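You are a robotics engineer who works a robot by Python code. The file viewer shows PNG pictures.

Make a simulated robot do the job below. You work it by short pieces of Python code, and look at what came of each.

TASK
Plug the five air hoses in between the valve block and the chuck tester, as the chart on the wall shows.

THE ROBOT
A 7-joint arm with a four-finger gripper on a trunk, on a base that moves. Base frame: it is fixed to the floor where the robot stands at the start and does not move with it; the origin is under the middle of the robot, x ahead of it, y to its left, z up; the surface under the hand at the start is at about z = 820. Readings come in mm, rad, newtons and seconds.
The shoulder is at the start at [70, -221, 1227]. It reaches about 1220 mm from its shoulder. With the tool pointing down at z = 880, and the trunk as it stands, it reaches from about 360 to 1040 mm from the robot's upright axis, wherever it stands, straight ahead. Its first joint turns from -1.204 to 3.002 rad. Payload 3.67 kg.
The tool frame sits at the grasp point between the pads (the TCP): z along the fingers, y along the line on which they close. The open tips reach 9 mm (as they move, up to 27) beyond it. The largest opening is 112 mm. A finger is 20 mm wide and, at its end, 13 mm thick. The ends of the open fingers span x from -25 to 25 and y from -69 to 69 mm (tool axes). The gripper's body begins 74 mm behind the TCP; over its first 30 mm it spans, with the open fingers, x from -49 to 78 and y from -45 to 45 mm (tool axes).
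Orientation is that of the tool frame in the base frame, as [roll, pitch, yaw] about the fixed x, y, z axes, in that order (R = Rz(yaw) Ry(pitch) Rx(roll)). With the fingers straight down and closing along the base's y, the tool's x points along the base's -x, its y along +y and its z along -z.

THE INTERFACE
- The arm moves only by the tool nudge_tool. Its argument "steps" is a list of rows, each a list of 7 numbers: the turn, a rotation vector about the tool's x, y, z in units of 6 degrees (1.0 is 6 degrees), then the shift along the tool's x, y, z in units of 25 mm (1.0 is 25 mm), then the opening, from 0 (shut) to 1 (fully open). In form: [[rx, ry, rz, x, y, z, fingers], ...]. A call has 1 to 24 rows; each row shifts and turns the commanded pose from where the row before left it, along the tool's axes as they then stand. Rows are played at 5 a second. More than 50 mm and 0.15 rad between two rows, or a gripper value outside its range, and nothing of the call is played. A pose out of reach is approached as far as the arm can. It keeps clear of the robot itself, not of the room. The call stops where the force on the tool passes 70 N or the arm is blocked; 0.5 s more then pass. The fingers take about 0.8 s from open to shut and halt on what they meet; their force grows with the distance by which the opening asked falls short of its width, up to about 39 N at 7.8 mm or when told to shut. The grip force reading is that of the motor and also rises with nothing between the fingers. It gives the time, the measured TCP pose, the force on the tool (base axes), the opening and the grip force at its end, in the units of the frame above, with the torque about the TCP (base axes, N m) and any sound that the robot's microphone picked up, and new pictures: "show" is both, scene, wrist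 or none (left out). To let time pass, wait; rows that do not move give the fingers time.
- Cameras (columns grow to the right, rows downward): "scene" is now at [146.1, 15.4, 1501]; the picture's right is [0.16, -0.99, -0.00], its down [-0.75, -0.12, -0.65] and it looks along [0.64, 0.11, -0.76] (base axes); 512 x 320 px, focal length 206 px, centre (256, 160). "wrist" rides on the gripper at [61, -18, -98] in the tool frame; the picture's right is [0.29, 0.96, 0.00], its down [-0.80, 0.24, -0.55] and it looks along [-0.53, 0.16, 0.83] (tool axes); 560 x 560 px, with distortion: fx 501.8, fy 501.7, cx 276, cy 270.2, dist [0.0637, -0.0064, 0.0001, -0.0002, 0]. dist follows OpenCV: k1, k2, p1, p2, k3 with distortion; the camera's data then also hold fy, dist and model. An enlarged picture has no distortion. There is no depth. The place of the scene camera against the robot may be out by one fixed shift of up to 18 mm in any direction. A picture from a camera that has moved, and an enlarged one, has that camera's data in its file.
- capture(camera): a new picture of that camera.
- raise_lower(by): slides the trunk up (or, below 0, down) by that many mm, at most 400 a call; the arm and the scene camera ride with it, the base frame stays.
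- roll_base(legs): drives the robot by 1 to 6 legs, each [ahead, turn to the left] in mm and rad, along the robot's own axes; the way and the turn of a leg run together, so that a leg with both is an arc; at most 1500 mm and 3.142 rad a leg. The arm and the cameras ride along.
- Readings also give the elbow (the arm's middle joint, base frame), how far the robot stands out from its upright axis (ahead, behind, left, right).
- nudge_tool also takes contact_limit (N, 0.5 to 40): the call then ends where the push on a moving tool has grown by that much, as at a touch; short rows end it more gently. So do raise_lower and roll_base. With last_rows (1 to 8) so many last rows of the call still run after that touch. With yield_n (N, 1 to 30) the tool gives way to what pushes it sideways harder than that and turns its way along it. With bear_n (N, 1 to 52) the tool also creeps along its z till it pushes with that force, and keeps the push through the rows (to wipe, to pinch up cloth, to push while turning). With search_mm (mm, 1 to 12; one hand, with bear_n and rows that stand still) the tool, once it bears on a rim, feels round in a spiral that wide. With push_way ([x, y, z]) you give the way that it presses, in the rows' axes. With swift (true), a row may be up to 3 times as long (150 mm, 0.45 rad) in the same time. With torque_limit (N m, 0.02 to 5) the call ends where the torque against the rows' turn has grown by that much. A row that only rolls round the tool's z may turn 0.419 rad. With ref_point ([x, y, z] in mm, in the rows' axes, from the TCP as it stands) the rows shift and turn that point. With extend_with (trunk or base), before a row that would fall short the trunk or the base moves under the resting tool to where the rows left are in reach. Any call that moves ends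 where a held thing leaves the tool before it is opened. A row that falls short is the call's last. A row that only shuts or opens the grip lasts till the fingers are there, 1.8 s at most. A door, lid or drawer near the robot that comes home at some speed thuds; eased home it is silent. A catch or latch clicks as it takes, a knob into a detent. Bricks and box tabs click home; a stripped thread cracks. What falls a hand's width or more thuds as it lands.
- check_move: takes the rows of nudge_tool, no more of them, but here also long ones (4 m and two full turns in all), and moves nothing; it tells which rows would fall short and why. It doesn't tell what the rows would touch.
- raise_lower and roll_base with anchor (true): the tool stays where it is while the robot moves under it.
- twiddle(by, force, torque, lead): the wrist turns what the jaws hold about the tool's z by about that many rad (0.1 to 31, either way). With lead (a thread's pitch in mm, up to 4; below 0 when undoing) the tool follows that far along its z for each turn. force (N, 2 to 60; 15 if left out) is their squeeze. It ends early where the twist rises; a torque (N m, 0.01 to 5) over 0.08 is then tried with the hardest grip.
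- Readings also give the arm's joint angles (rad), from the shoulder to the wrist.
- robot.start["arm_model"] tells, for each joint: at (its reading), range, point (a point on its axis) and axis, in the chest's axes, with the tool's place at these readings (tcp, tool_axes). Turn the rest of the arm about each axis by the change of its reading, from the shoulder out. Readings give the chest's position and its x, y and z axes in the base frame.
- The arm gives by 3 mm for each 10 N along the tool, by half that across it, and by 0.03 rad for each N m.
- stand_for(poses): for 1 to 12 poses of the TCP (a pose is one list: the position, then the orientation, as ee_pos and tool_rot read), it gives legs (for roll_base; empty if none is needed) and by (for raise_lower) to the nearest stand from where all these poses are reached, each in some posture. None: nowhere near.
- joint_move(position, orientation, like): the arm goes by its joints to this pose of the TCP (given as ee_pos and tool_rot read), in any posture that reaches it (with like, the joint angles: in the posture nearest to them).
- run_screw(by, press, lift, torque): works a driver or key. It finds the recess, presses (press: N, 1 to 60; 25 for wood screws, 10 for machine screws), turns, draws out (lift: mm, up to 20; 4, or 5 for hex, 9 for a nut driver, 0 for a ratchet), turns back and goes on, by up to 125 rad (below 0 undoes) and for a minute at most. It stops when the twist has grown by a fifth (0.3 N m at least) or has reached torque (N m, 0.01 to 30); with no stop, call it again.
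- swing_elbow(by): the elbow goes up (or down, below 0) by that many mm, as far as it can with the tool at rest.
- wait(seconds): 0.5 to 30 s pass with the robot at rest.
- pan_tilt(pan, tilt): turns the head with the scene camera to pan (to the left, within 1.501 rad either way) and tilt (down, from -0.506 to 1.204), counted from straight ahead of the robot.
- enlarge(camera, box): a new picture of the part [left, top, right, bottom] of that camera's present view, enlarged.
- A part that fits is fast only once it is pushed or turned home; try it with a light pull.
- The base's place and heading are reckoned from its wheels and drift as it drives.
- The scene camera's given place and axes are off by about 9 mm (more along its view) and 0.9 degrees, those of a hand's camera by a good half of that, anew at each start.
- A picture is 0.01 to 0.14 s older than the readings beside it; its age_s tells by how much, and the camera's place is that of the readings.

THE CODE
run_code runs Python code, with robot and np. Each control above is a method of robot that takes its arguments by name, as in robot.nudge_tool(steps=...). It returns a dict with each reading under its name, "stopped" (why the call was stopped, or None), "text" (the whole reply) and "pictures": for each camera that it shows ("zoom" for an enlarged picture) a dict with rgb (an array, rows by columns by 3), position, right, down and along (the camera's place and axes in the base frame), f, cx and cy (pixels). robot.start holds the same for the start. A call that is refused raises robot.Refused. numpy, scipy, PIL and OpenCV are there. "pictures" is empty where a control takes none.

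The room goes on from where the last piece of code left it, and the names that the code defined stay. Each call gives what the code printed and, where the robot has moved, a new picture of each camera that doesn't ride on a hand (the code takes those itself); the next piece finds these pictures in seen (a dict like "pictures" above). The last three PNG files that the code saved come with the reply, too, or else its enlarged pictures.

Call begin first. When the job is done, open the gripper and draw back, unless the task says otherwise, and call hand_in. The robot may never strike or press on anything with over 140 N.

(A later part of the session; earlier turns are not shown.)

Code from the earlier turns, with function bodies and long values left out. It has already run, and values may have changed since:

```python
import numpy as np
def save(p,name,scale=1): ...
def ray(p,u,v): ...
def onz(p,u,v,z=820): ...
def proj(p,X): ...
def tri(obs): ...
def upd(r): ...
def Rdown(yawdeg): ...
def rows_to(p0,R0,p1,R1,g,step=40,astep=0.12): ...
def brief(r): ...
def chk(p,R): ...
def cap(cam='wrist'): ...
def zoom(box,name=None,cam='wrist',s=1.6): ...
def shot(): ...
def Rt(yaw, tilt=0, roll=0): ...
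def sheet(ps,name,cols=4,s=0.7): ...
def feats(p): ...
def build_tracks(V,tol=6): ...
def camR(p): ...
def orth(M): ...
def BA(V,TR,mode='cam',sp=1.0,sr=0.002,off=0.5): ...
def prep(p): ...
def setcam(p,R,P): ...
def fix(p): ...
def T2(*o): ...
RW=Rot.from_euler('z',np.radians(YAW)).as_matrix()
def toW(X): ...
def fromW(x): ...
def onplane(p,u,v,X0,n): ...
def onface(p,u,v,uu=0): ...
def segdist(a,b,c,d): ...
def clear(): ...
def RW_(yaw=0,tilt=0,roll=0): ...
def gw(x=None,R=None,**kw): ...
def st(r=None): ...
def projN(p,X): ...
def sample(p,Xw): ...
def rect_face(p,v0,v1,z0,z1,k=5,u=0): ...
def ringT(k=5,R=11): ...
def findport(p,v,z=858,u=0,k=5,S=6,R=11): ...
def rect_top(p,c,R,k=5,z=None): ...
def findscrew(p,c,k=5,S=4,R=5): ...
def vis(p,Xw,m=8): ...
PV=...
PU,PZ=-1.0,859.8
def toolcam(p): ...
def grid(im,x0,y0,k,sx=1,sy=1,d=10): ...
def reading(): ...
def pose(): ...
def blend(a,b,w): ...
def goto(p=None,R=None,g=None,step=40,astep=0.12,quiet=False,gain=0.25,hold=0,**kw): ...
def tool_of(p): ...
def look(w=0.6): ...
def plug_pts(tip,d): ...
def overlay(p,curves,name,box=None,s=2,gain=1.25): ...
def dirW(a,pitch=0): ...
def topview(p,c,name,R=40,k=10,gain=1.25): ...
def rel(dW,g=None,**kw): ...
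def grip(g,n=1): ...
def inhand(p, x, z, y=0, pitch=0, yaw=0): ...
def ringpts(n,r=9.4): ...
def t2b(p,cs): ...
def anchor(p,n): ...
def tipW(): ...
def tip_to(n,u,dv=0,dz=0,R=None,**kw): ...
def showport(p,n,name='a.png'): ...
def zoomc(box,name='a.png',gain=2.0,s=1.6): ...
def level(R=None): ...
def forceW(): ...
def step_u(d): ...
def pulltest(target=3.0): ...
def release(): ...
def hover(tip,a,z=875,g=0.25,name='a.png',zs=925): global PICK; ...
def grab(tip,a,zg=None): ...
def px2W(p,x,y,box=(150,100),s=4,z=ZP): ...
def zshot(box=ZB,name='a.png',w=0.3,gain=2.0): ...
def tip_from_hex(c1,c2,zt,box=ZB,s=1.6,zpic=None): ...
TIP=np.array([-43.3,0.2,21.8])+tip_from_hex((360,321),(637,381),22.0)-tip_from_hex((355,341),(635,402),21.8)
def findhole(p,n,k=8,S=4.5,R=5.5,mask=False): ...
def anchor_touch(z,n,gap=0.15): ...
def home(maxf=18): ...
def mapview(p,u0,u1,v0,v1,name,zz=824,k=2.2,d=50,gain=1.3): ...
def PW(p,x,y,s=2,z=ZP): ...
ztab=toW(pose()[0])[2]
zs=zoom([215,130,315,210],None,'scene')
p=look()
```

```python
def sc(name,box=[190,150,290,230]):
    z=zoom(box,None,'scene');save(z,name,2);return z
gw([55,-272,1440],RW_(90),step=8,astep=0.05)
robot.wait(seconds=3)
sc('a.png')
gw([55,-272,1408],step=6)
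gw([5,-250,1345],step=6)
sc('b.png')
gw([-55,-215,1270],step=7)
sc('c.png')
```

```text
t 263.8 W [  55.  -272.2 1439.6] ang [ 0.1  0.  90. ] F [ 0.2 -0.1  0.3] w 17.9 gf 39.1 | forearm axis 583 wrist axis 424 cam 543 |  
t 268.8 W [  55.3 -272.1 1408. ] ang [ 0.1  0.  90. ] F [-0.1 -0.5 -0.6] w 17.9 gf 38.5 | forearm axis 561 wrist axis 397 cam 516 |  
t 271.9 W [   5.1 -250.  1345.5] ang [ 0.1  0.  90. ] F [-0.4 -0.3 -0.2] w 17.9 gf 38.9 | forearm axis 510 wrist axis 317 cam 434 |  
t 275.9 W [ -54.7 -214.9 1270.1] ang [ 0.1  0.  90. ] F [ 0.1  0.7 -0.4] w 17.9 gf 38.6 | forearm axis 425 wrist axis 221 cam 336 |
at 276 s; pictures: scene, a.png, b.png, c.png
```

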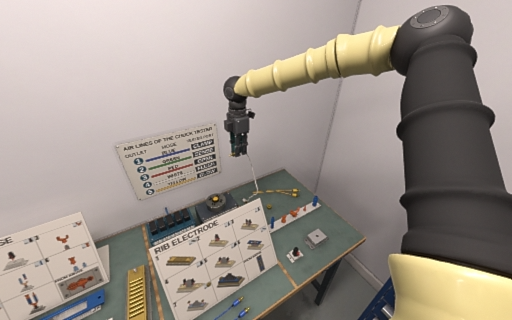

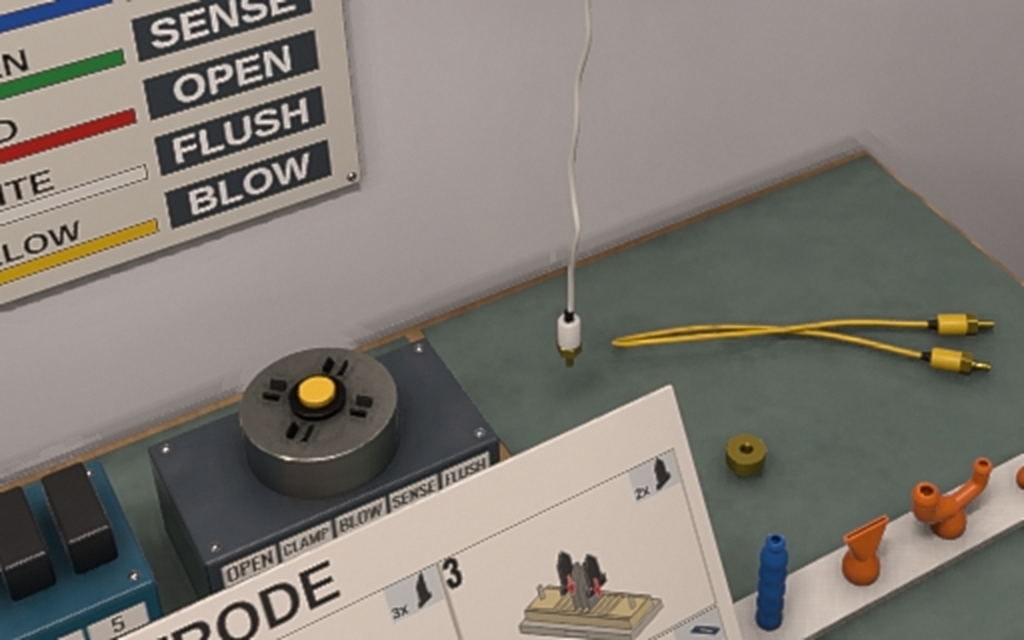

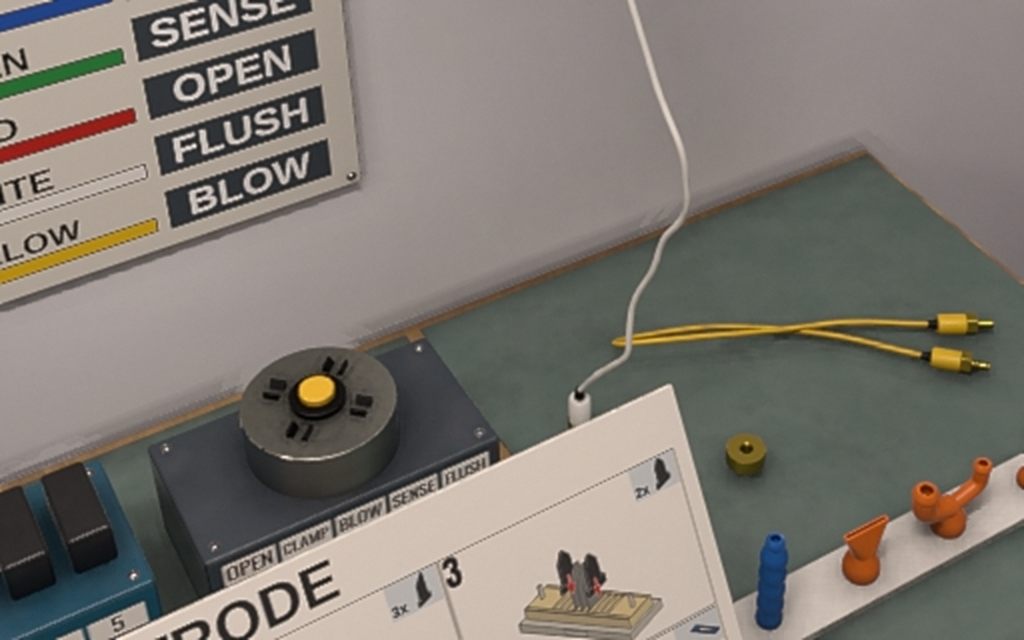

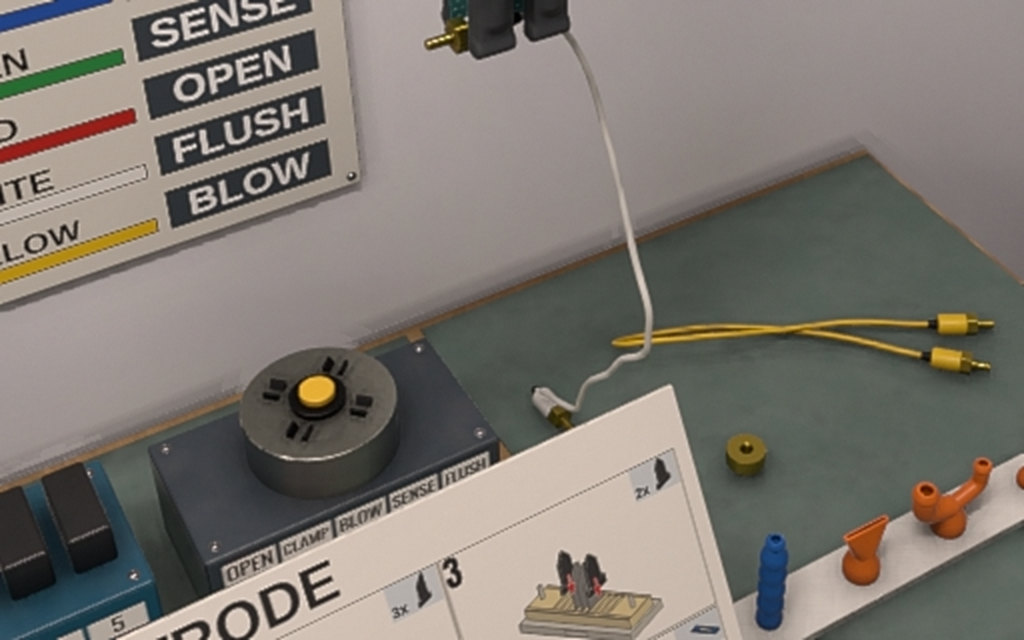

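```python
gw([-65,-60,1200],step=8)
sc('a.png',[160,140,290,230])
gw([-60,50,1100],step=8)
sc('b.png',[160,140,290,230])
```

```text
t 281.1 W [ -65.3  -60.2 1200.7] ang [ 0.1  0.  90. ] F [-0.1 -0.5 -0.7] w 17.9 gf 38.8 | forearm axis 357 wrist axis 161 cam 267 |  
t 285.2 W [ -60.1   49.9 1100.2] ang [ 0.1  0.  90.1] F [ 0.3 -0.2 -0.7] w 17.9 gf 38.6 | forearm axis 267 wrist axis 119 cam 191 |
at 285 s; pictures: scene, a.png, b.png
```

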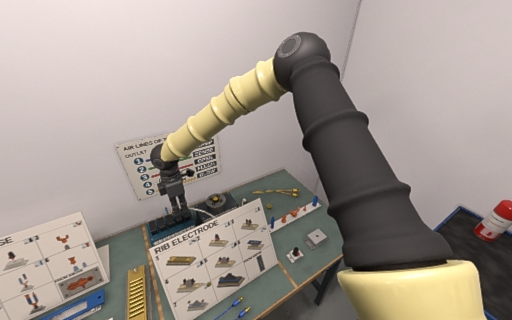

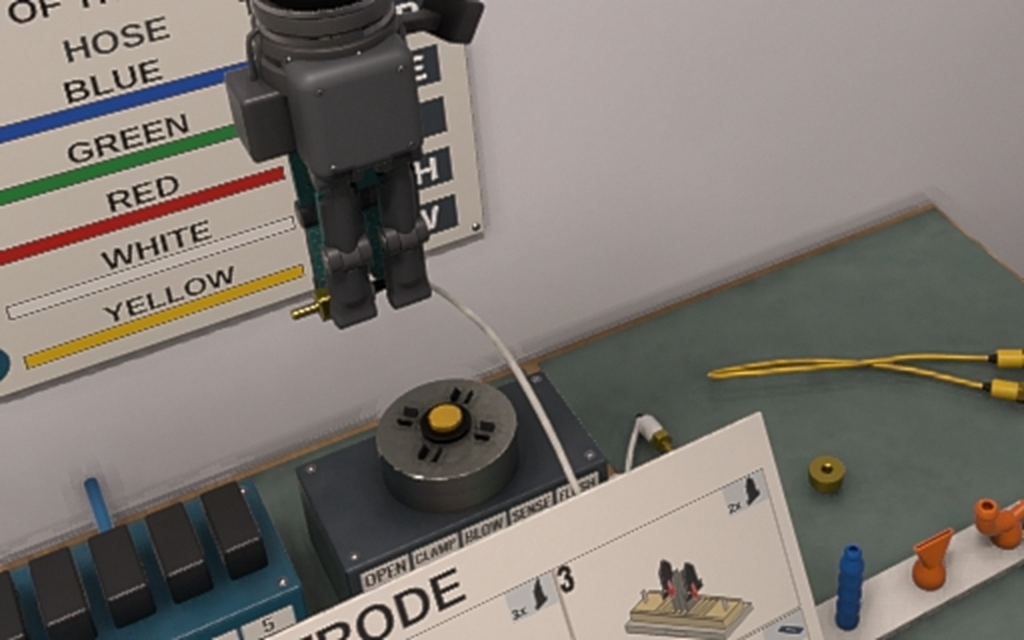

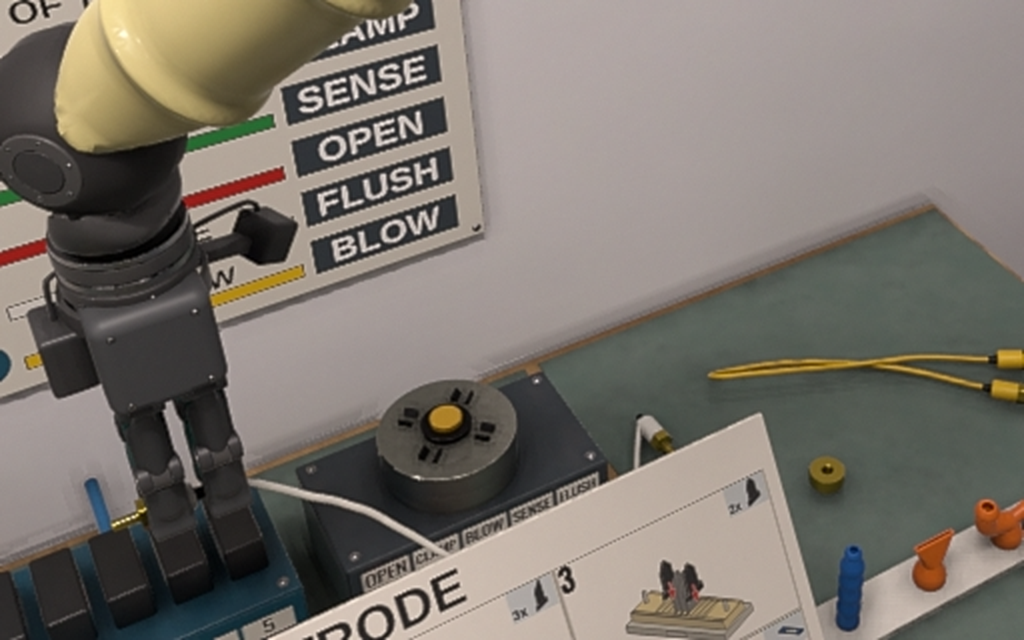

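```python
gw([-58,60,960],RW_(60),step=12)
gw([-56,60.2,905],RW_(0),step=10,astep=0.08)
p,z=zshot(w=0.5,gain=1.5);save(p,'w.png',1.6)
```

```text
t 288.7 W [-57.9  59.9 959.9] ang [ 0.  -0.1 60. ] F [ 0.4 -0.5 -0.7] w 17.9 gf 38.7 | forearm axis 155 wrist axis 120 cam 100 |  
t 291.9 W [-56.   60.2 904.9] ang [ 0.  -0.  -0.1] F [-0.   0.5 -1.6] w 17.9 gf 38.5 | forearm axis 128 wrist axis 122 cam 79 |
at 293 s; pictures: scene, a.png, w.png
```

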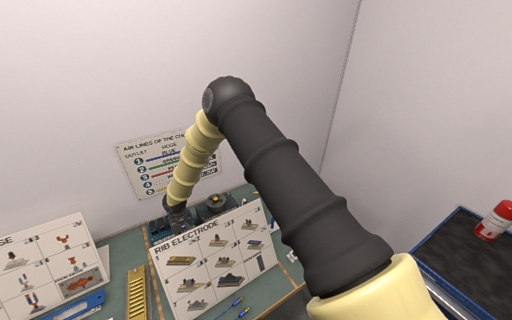

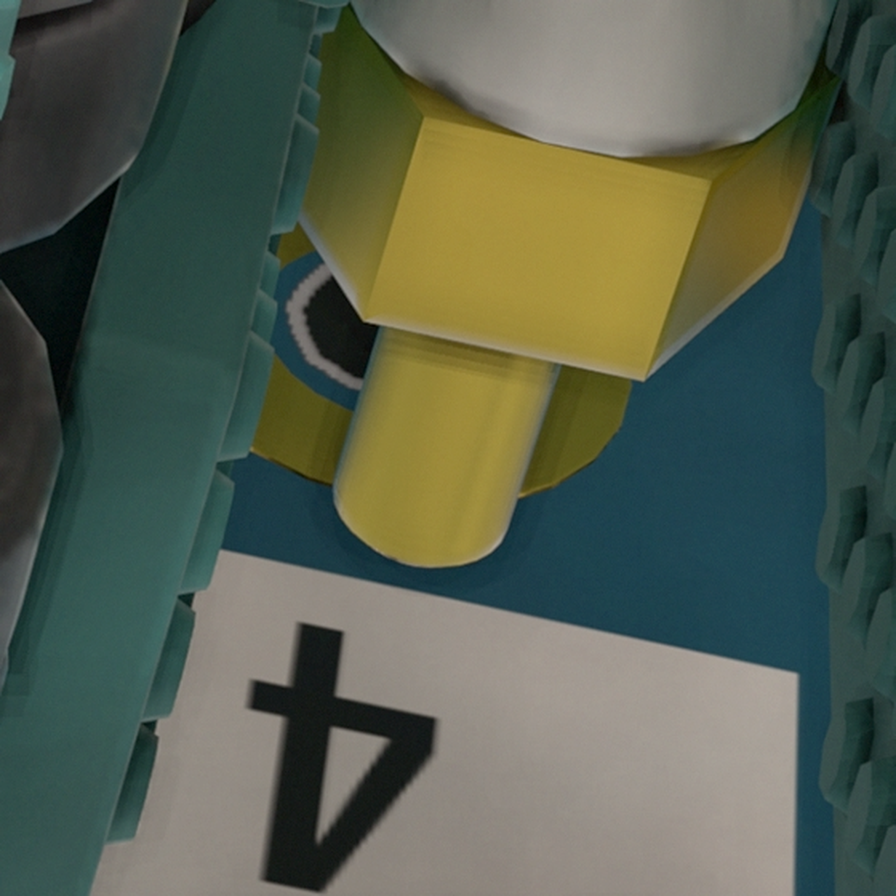

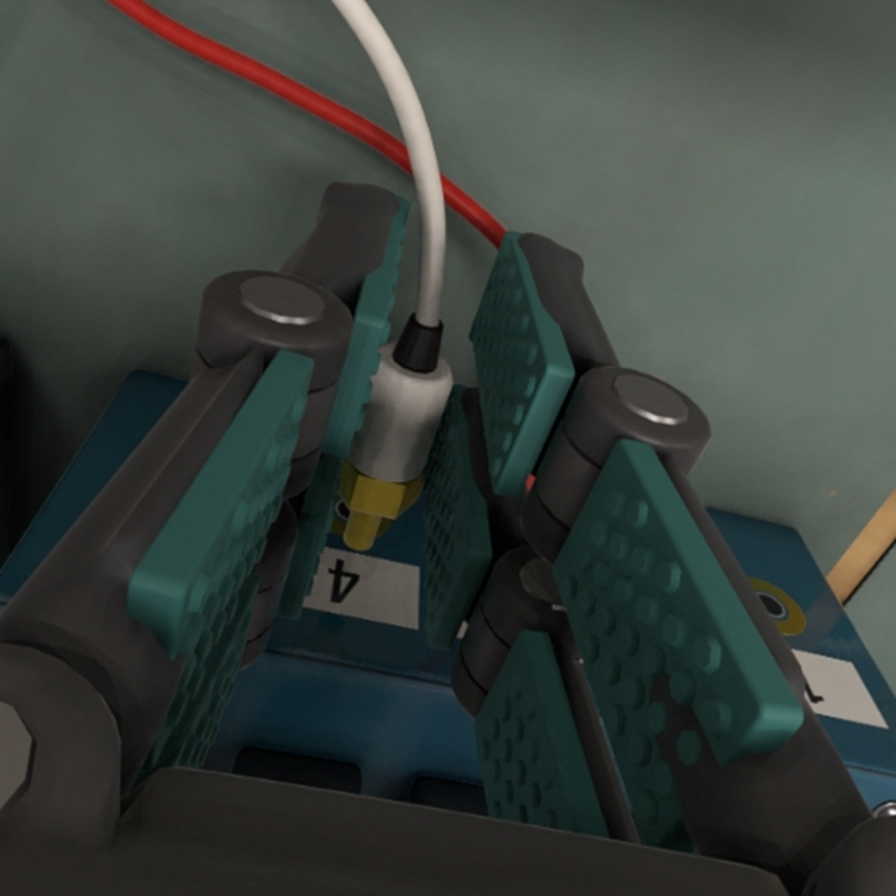

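```python
def settip(c1,c2,zt):
    global TIP
    TIP=np.array([-43.3,0.2,21.8])+tip_from_hex(c1,c2,zt)-tip_from_hex((355,341),(635,402),21.8);print('TIP',TIP)
def offs(n): return tipW()-[PU,PV[n],PZ]
def enter(n,R=None):
    R=RW_(0) if R is None else R
    r=tip_to(n,-9,R=R,step=4,contact_limit=4)
    if r['stopped']: print('touched on the way');return False
    p,z=zshot(name=None,w=0.5);anchor(z,n)
    tip_to(n,-4.5,dz=0.4,R=R,step=2)
    for k in range(5):
        p,z=zshot(w=0.15 if k==0 else 0.0,name=None);anchor(z,n);print('  before',offs(n))
        r=tip_to(n,7,dz=0.4,step=0.7,contact_limit=6)
        p,z=zshot(w=0.4,name='b.png')
        if offs(n)[0]>3.5: return True
        off,s=anchor_touch(z,n)
        if s<0.5: print('no ring');return False
        if np.hypot(off[1],off[2]-0.3)<0.9:
            r=rel([8,-off[1],0.3-off[2]],step=0.6,contact_limit=13)
            p,z=zshot(w=0.4,name='b.png');print('  after push',offs(n),forceW())
            if offs(n)[0]>3.5 and not r['stopped']: return True
            if offs(n)[0]>4.5: return True
            off,s=anchor_touch(z,n)
        rel([-2.5,0,0],gain=0.0)
        tip_to(n,-2.7,dz=0.4,R=R,step=2)
    return False
settip((365,320),(645,380),21.8)
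ok=enter('4');print(ok,offs('4'),forceW())
```

```text
TIP [-42.389   0.285  21.8  ]
t 294.5 W [-51.4  59.9 881.6] ang [0. 0. 0.] F [ 0.4 -0.2 -0.2] w 17.9 gf 38.8 | forearm axis 122 wrist axis 126 cam 101 |  
   tip [-8. -0. -0.]
hole offset [ 0.     0.625 -1.875] score 0.93
t 296.4 W [-46.9  59.9 882. ] ang [0. 0. 0.] F [-0.6  0.3 -1.2] w 17.9 gf 38.4 | forearm axis 125 wrist axis 131 cam 103 |  
   tip [-3.5 -0.   0.4]
hole offset [ 0.    -0.125  2.   ] score 0.92
  before [-3.574  0.227 -2.111]
t 299.9 W [-43.4  60.4 881.2] ang [-0.   0.   0.2] F [-0.7  0.8  1.3] w 17.9 gf 39.3 | forearm axis 127 wrist axis 134 cam 106 | stopped in row 10: the force on the tool changed by as much as was asked; the commanded pose now lies on the row's line, as far along as the tool got 
   tip [-0.04   0.606 -0.4  ]
hole offset [ 0.    0.25 -0.75] score 0.89
touch offset [-0.15   0.198  0.19 ]
t 304.0 W [-35.8  60.  881.8] ang [-0.   0.   0.2] F [-5.8  0.3  2.3] w 17.9 gf 39.1 | forearm axis 133 wrist axis 142 cam 110 |  
  after push [7.179 0.282 0.049] [-5.762  0.475  3.35 ]
True [7.179 0.282 0.049] [-5.849 -0.069  3.1  ]
at 306 s; pictures: scene, b.png
```

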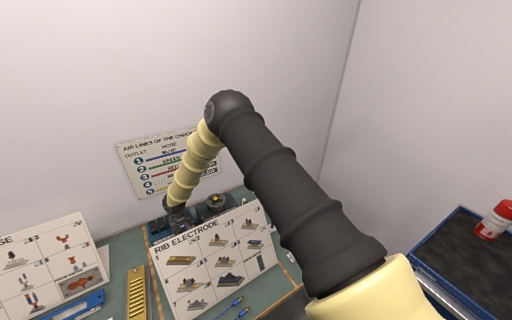

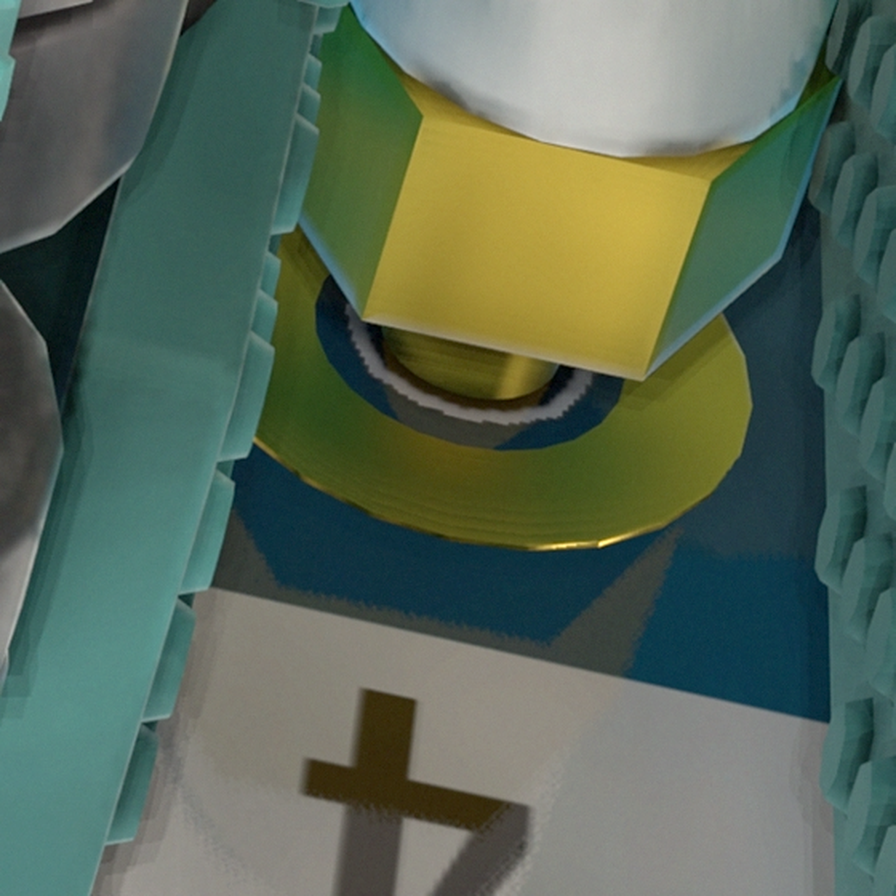

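```python
def finish(name='a.png'):
    sn=home();ok=pulltest();print('snap',sn,'holds',ok)
    zshot(box=[180,260,273,353],name=name)
    if sn and ok:
        release();return True
    return False
if finish():
    x=toW(pose()[0])
    gw([-40,x[1],1000],RW_(0),step=25)
    gw([-40,0,1130],RW_(-30),g=1.0,step=30)
    gw([0,-190,1100],RW_(-90,-10),step=30)
    pg=look();save(pg,'b.png',1.6)
    mapview(pg,-150,200,-450,-100,'c.png',k=2.6,zz=828)
```

```text
t 309.0 W [-31.1  60.2 881.5] ang [-0.1  0.2  0.2] F [-10.6  -1.5   0.8] w 17.9 gf 38.9 | forearm axis 137 wrist axis 148 cam 113 |  
  depth 12.2 [-9.6 -1.   0.9] False
  >> heard: snap
t 311.3 W [-29.3  59.9 881.7] ang [-0.2  0.3  0.2] F [-11.1  -0.5   3.4] w 17.9 gf 39.0 | forearm axis 139 wrist axis 150 cam 114 |  
  depth 14.0 [-11.    0.4   3.4] True
t 313.3 W [-29.   60.  882.2] ang [-0.2  0.5  0.1] F [-13.9  -0.5   0.3] w 17.9 gf 39.0 | forearm axis 140 wrist axis 150 cam 114 |  
  depth 14.2 [-13.6  -0.6  -0.5] True
  back -2.0 F [-7.5  0.9  0.5]
  back -4.0 F [-5.8  0.1  0.1]
  back -5.9 F [ 1.4 -0.8 -0.1]
  back -6.3 F [3.9 0.3 0.4]
snap True holds True
t 320.3 W [-30.8  59.9 881.6] ang [-0.1  0.   0.1] F [0.4 0.5 0.1] w 24.2 gf 0.1 | forearm axis 137 wrist axis 147 cam 113 |  
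t 321.8 W [-31.5  60.  906.5] ang [-0.1  0.1  0.1] F [ 0.1  0.1 -0.2] w 24.2 gf 0.1 | forearm axis 149 wrist axis 147 cam 96 |  
t 323.1 W [-40.1  59.9 999.8] ang [0. 0. 0.] F [-0.7  0.5  0.1] w 24.2 gf 0.1 | forearm axis 196 wrist axis 138 cam 73 |  
t 324.6 W [ -39.5    0.1 1129. ] ang [ -0.    0.1 -30. ] F [ 1.1 -0.2  0. ] w 111.8 gf 0.1 | forearm axis 301 wrist axis 145 cam 174 |  
t 327.0 W [   0.5 -189.9 1100.1] ang [  0.  10. -90.] F [ 0.1 -0.2  0.1] w 111.8 gf 0.0 | forearm axis 291 wrist axis 173 cam 209 |
at 328 s; pictures: scene, a.png, b.png, c.png
```

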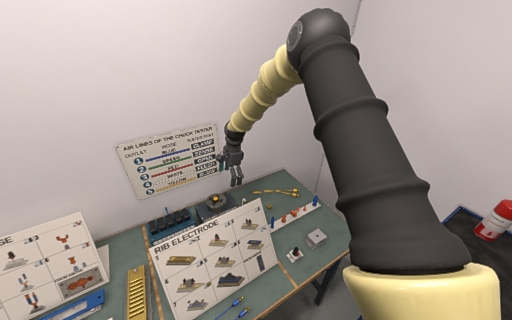

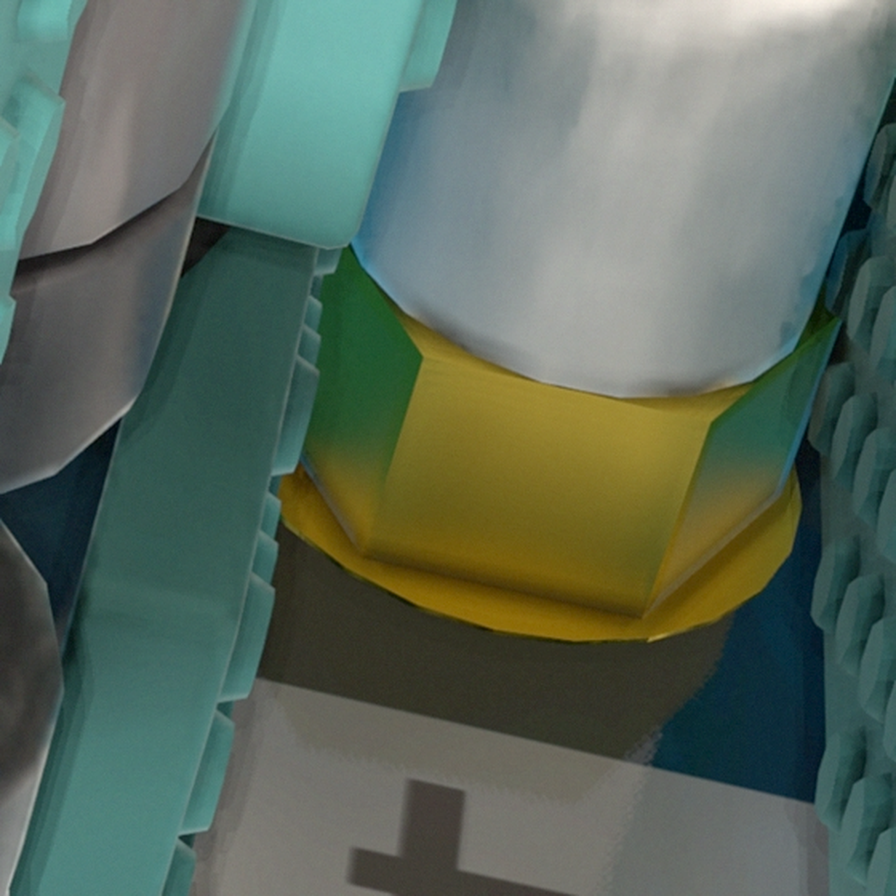

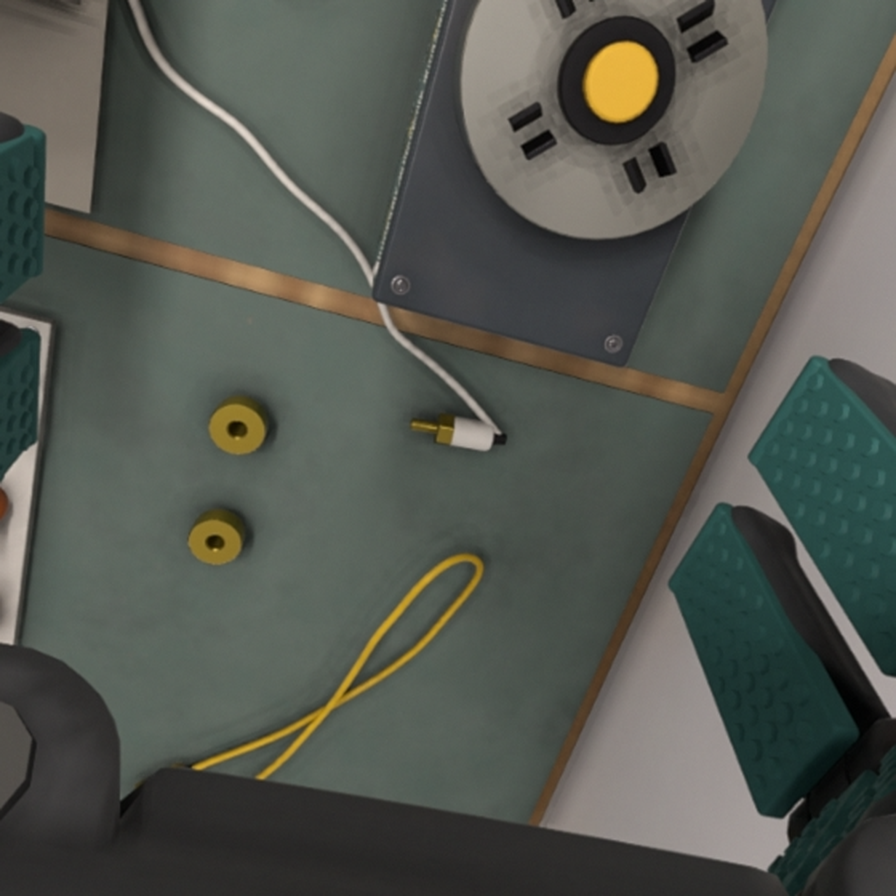

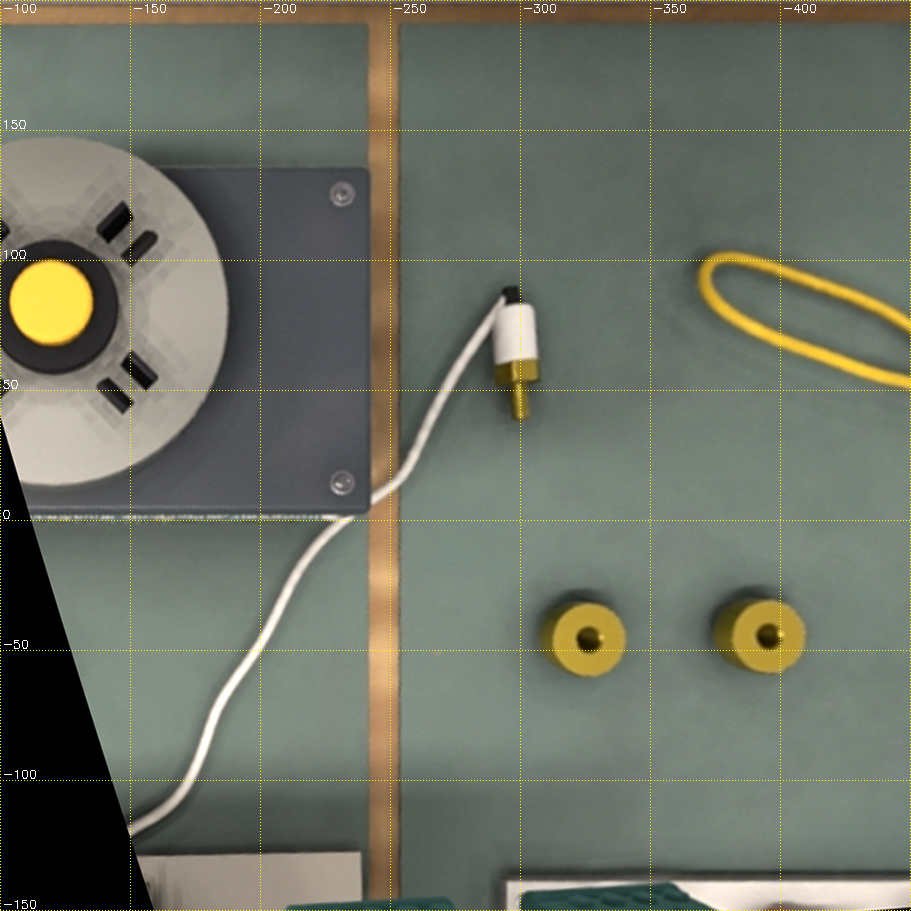

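```python
z=zoom([240,225,335,320],'a.png')
gw([70,-260,980],RW_(-90),step=20)
p=look();save(p,'b.png',1.6)
c=proj(p,fromW([72,-295,828]));z=zoom([c[0]-80,c[1]-80,c[0]+80,c[1]+80],'c.png')
```

```text
t 330.2 W [  69.9 -260.2  980.3] ang [ -0.    0.1 -90. ] F [-0.1  0.2 -0.1] w 111.8 gf 0.1 | forearm axis 249 wrist axis 241 cam 221 |
at 331 s; pictures: scene, a.png, b.png, c.png
```

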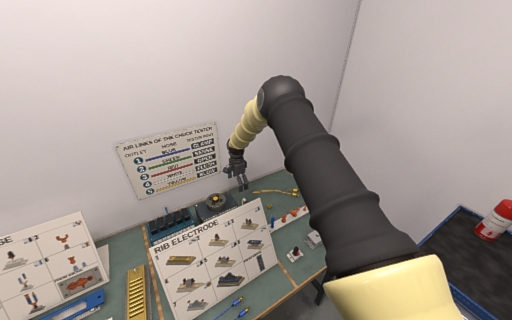

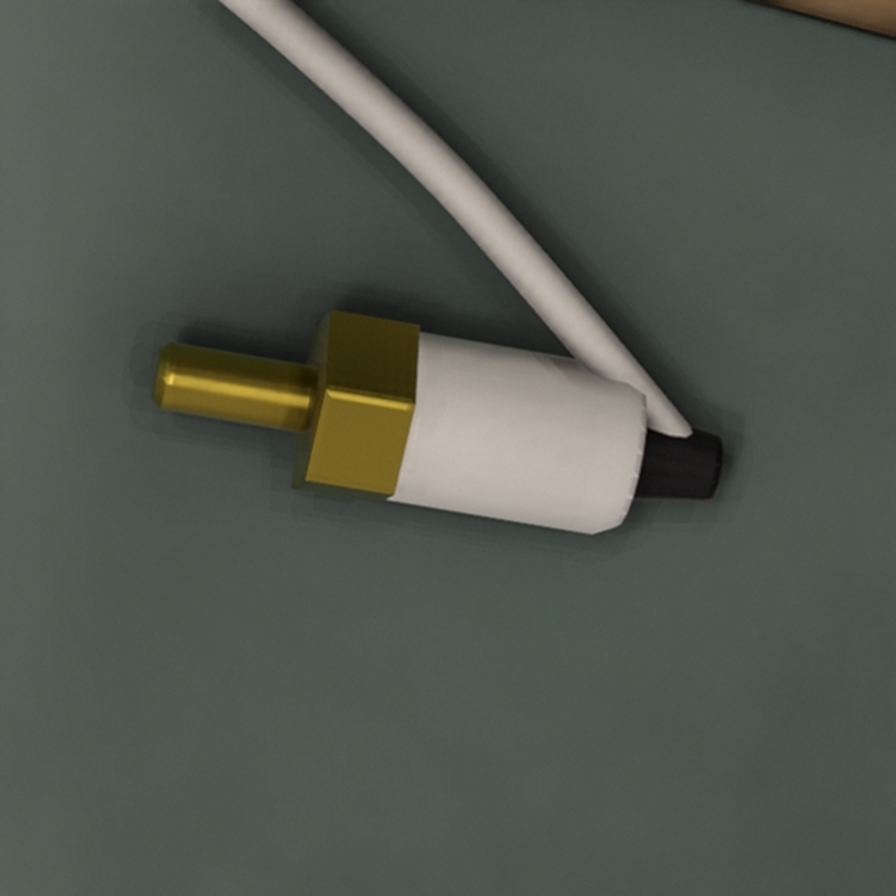

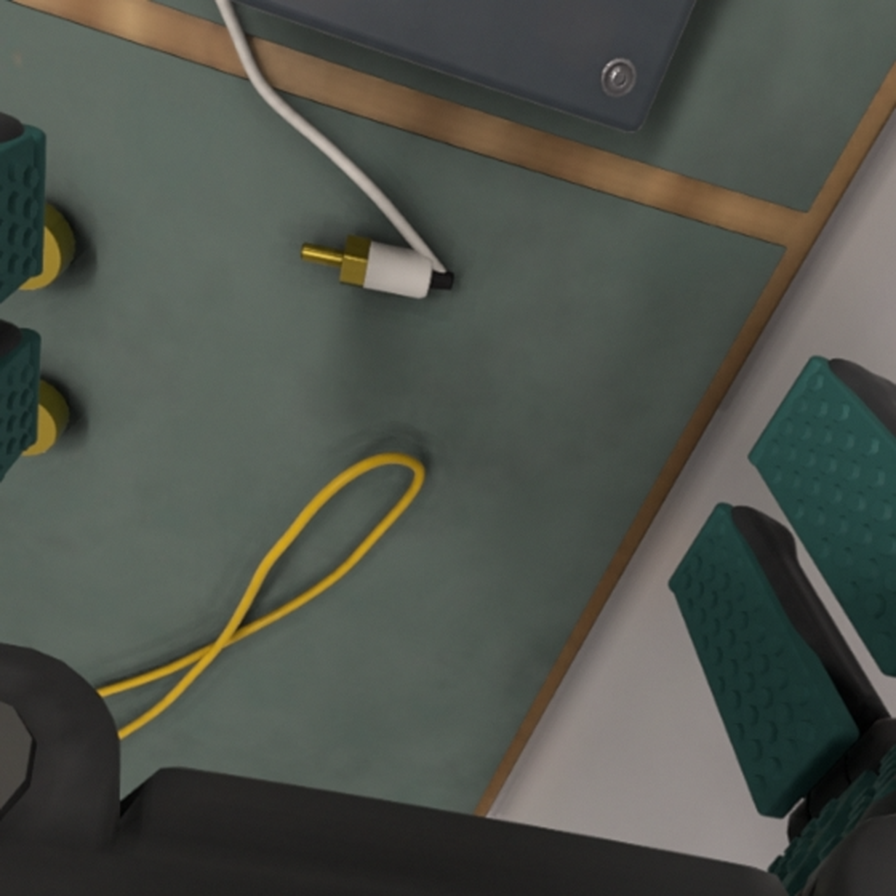

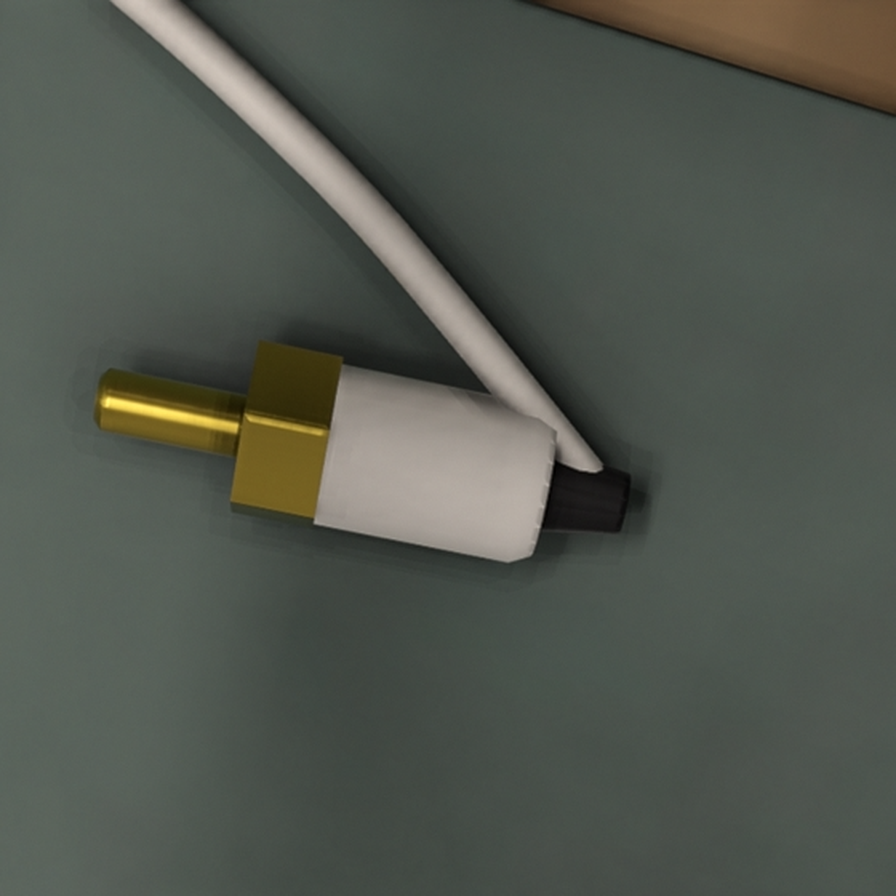

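```python
T=PW(p,303,252,1.6);Bq=PW(p,453,281,1.6);aa=np.degrees(np.arctan2(*(T-Bq)[1::-1]));print(T,Bq,aa,np.linalg.norm(T-Bq))
ay=aa+180
c=T+dirW(aa)*1.5   # front pads then cover 3.5..23.5 mm from the tip
gw([c[0],c[1],990],RW_(ay),g=0.225,step=20)
gw([c[0],c[1],880],RW_(ay),step=12,contact_limit=4)
p=look(0.5);st()
overlay(p,plug_pts(fromW(T),RW@dirW(aa)),'a.png',[130,100,400,400],3.5,1.3);
```

```text
[  39.893 -300.102  828.   ] [  90.046 -295.536  828.   ] -174.79806967442363 50.36115555604218
t 334.5 W [  38.7 -299.8  990.1] ang [-0.1 -0.   5.3] F [ 0.3  1.  -0.7] w 24.7 gf 0.0 | forearm axis 240 wrist axis 217 cam 165 |  
t 339.4 W [  39.  -300.2  879.6] ang [-0.  -0.   5.2] F [-0.2  0.1 -0.6] w 24.7 gf 0.0 | forearm axis 168 wrist axis 217 cam 186 |  
t 340.4 W [  39.5 -300.6  879.1] ang [-0.1 -0.   5.3] F [-0.1  0.  -0.4] w 24.7 gf 0.0 | forearm axis 169 wrist axis 218 cam 187 |
at 340 s; pictures: scene, a.png
```

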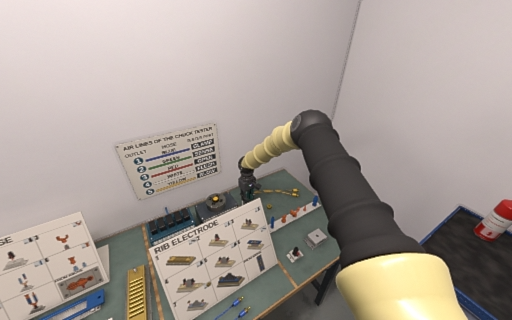

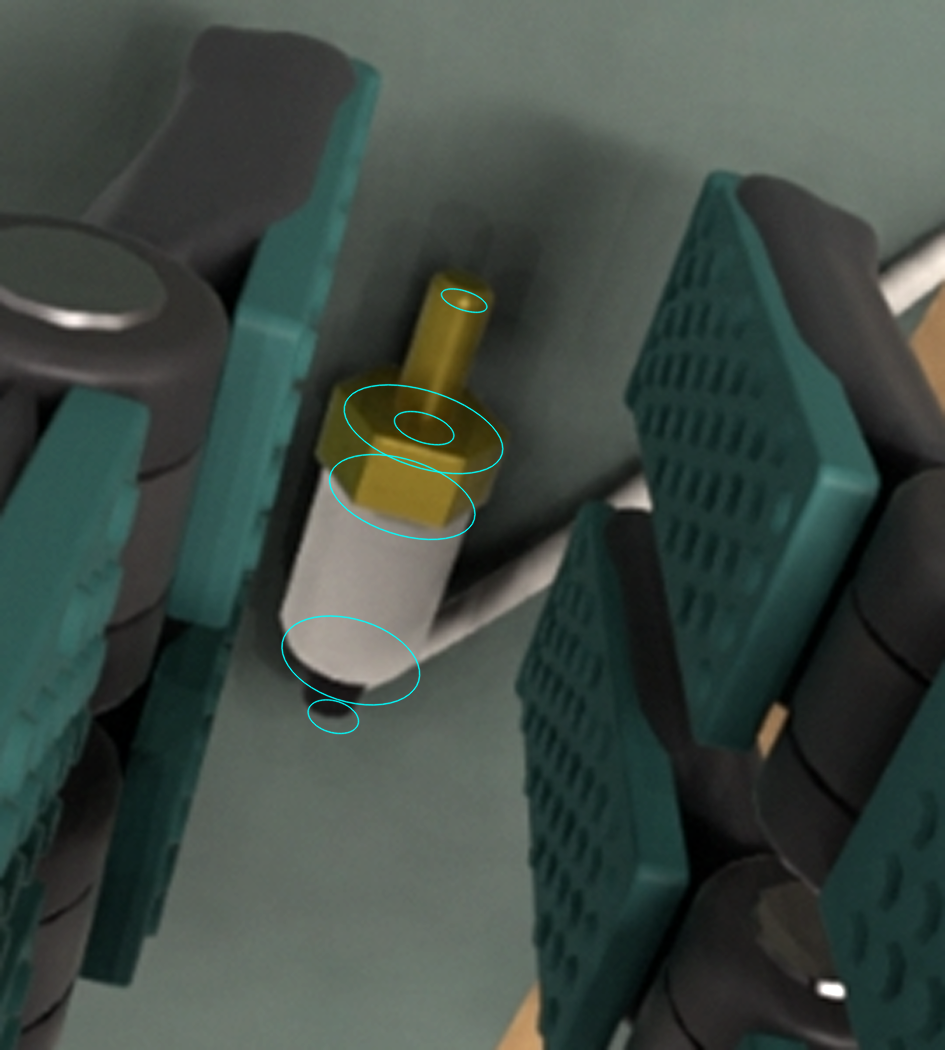

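```python
c=c+dirW(aa)*1.3
gw([c[0],c[1],858],step=6,contact_limit=4)
r=gw([c[0],c[1],850.5],step=2,contact_limit=4)
grip(0.12);grip(0.0,3)
p=look();save(p,'a.png',1.6)
rel([0,0,8],step=4)
L=52
B0=c[:2]+L*dirW(ay)[:2];B1=np.array([35,-290.])
for s in np.linspace(0,1,6)[1:]:
    a_=ay+100*s;b_=B0+(B1-B0)*s;c_=b_-L*dirW(a_)[:2]
    gw([c_[0],c_[1],858.5],RW_(a_),step=8,astep=0.08)
gw([c_[0],c_[1],851],step=2,contact_limit=3)
grip(0.26,3)
rel([0,0,40],step=8)
p=look();save(p,'b.png',1.6)
```

```text
t 341.7 W [  36.9 -300.4  857.7] ang [-0.1 -0.   5.3] F [-1.1 -0.2 -0.1] w 24.7 gf 0.0 | forearm axis 154 wrist axis 215 cam 196 |  
t 342.9 W [  36.8 -300.3  850.3] ang [-0.1 -0.   5.3] F [1.1 0.3 1.6] w 24.7 gf 0.1 | forearm axis 151 wrist axis 215 cam 200 |  
t 344.1 W [  36.8 -300.3  850.3] ang [-0.1 -0.   5.3] F [ 0.8 -1.2  1.1] w 18.1 gf 14.7 | forearm axis 150 wrist axis 215 cam 200 |  
t 345.1 W [  36.8 -300.3  850.3] ang [-0.1 -0.   5.3] F [-0.4 -1.5  2.3] w 18.1 gf 38.8 | forearm axis 151 wrist axis 215 cam 200 |  
t 346.9 W [  36.5 -299.3  858.4] ang [-0.1 -0.1  5.2] F [ 0.9 -0.8  0.4] w 18.1 gf 38.9 | forearm axis 155 wrist axis 214 cam 194 |  
t 348.4 W [  30.7 -316.5  859.1] ang [-0.  -0.  25.2] F [-0.   0.7  0.1] w 18.1 gf 38.8 | forearm axis 158 wrist axis 214 cam 220 |  
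t 349.7 W [  30.6 -329.9  858.4] ang [ 0.  -0.  45.2] F [0.2 0.1 0.6] w 18.1 gf 38.8 | forearm axis 161 wrist axis 220 cam 251 |  
t 351.1 W [  34.7 -339.9  858.5] ang [ 0.  -0.  65.2] F [-0.4 -0.5  0.8] w 18.1 gf 38.4 | forearm axis 166 wrist axis 227 cam 281 |  
t 352.5 W [  41.6 -343.1  858.6] ang [-0.  -0.  85.3] F [ 0.4 -0.5  0.4] w 18.1 gf 38.9 | forearm axis 167 wrist axis 235 cam 307 |  
t 353.8 W [  48.6 -340.1  858.5] ang [  0.   -0.  105.2] F [ 1.  -0.3  0.1] w 18.1 gf 38.8 | forearm axis 165 wrist axis 240 cam 324 |  
t 355.0 W [  48.6 -340.2  850.8] ang [  0.1  -0.1 105.1] F [0.8 0.8 0. ] w 18.1 gf 38.5 | forearm axis 162 wrist axis 241 cam 327 |  
t 356.0 W [  48.6 -340.2  850.8] ang [  0.1  -0.1 105.1] F [ 0.4 -1.1  0.4] w 29.2 gf 0.2 | forearm axis 162 wrist axis 241 cam 327 |  
t 357.5 W [  48.1 -340.1  890.5] ang [  0.1  -0.1 105.2] F [ 0.3  0.5 -0.7] w 29.2 gf 0.0 | forearm axis 187 wrist axis 240 cam 314 |
at 358 s; pictures: scene, a.png, b.png
```

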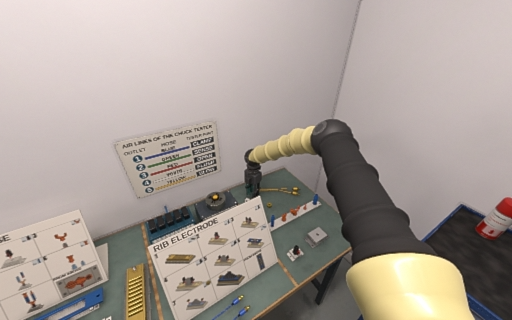

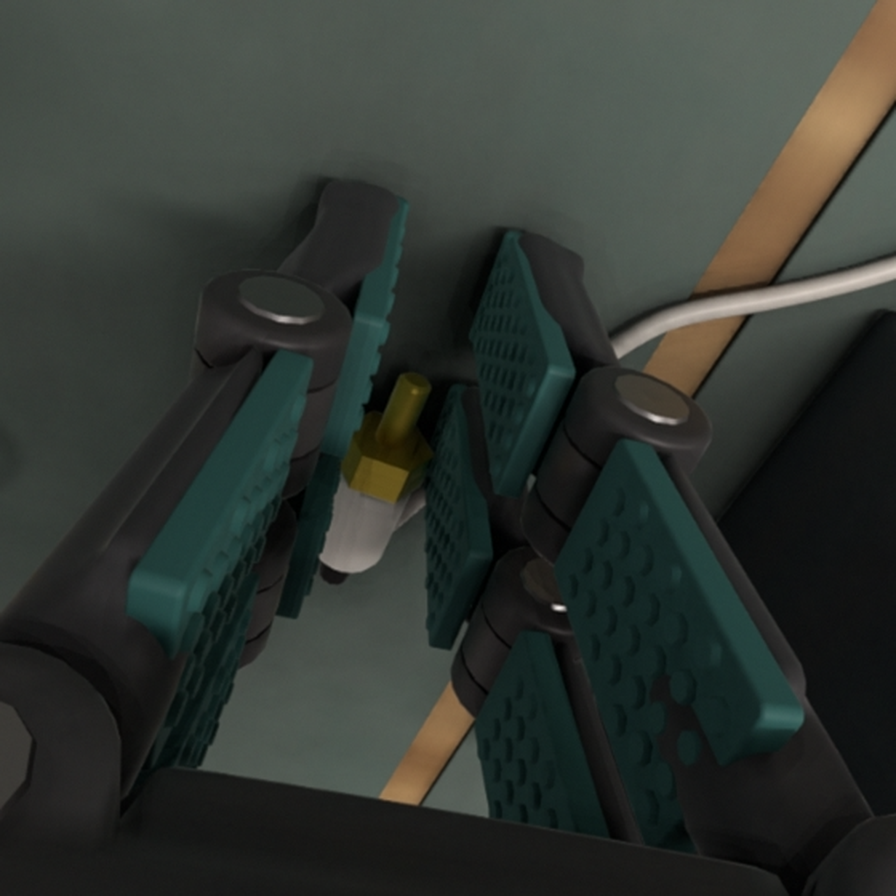

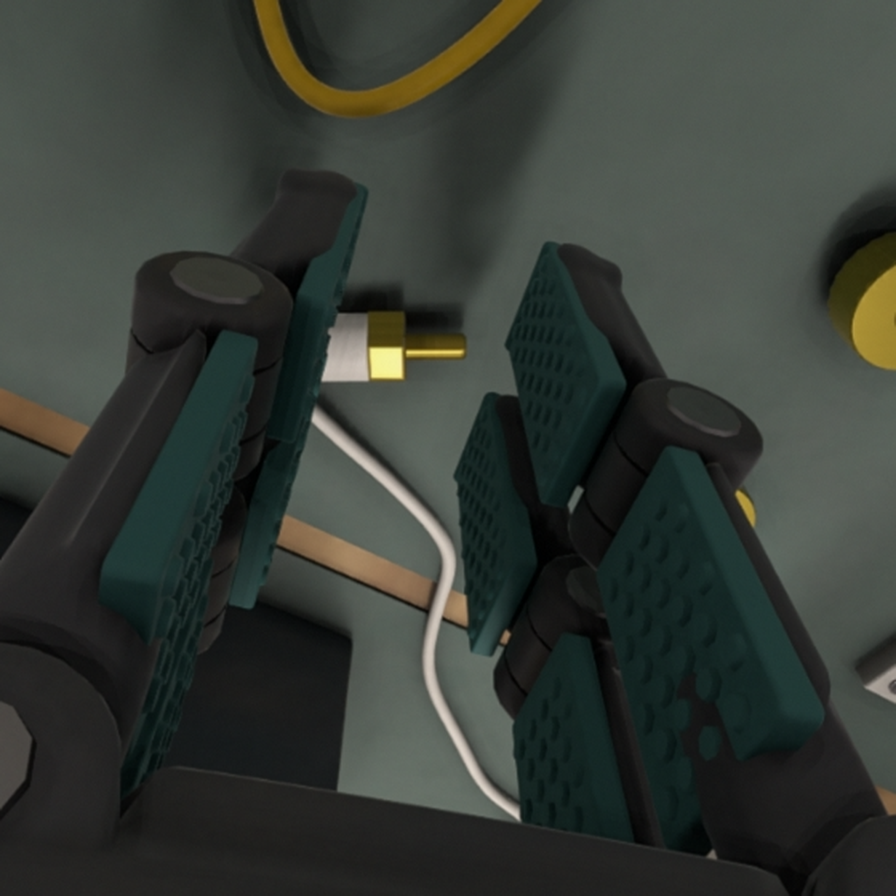

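```python
gw([40,-330,1000],RW_(105),step=20)
gw([30,-320,1040],RW_(90,-10),g=1.0,step=20)
p=look();save(p,'a.png',1.6)
mapview(p,-150,150,-420,-120,'b.png',k=3.2,zz=823,d=20);
```

```text
t 360.1 W [  39.9 -329.8  999.1] ang [  0.    0.1 105. ] F [-0.6 -0.  -0.5] w 29.2 gf 0.0 | forearm axis 249 wrist axis 228 cam 294 |  
t 361.1 W [  29.8 -320.1 1040.2] ang [-0.1 10.1 90. ] F [ 0.6  0.3 -0.3] w 111.5 gf 0.2 | forearm axis 264 wrist axis 212 cam 269 |
at 362 s; pictures: scene, a.png, b.png
```

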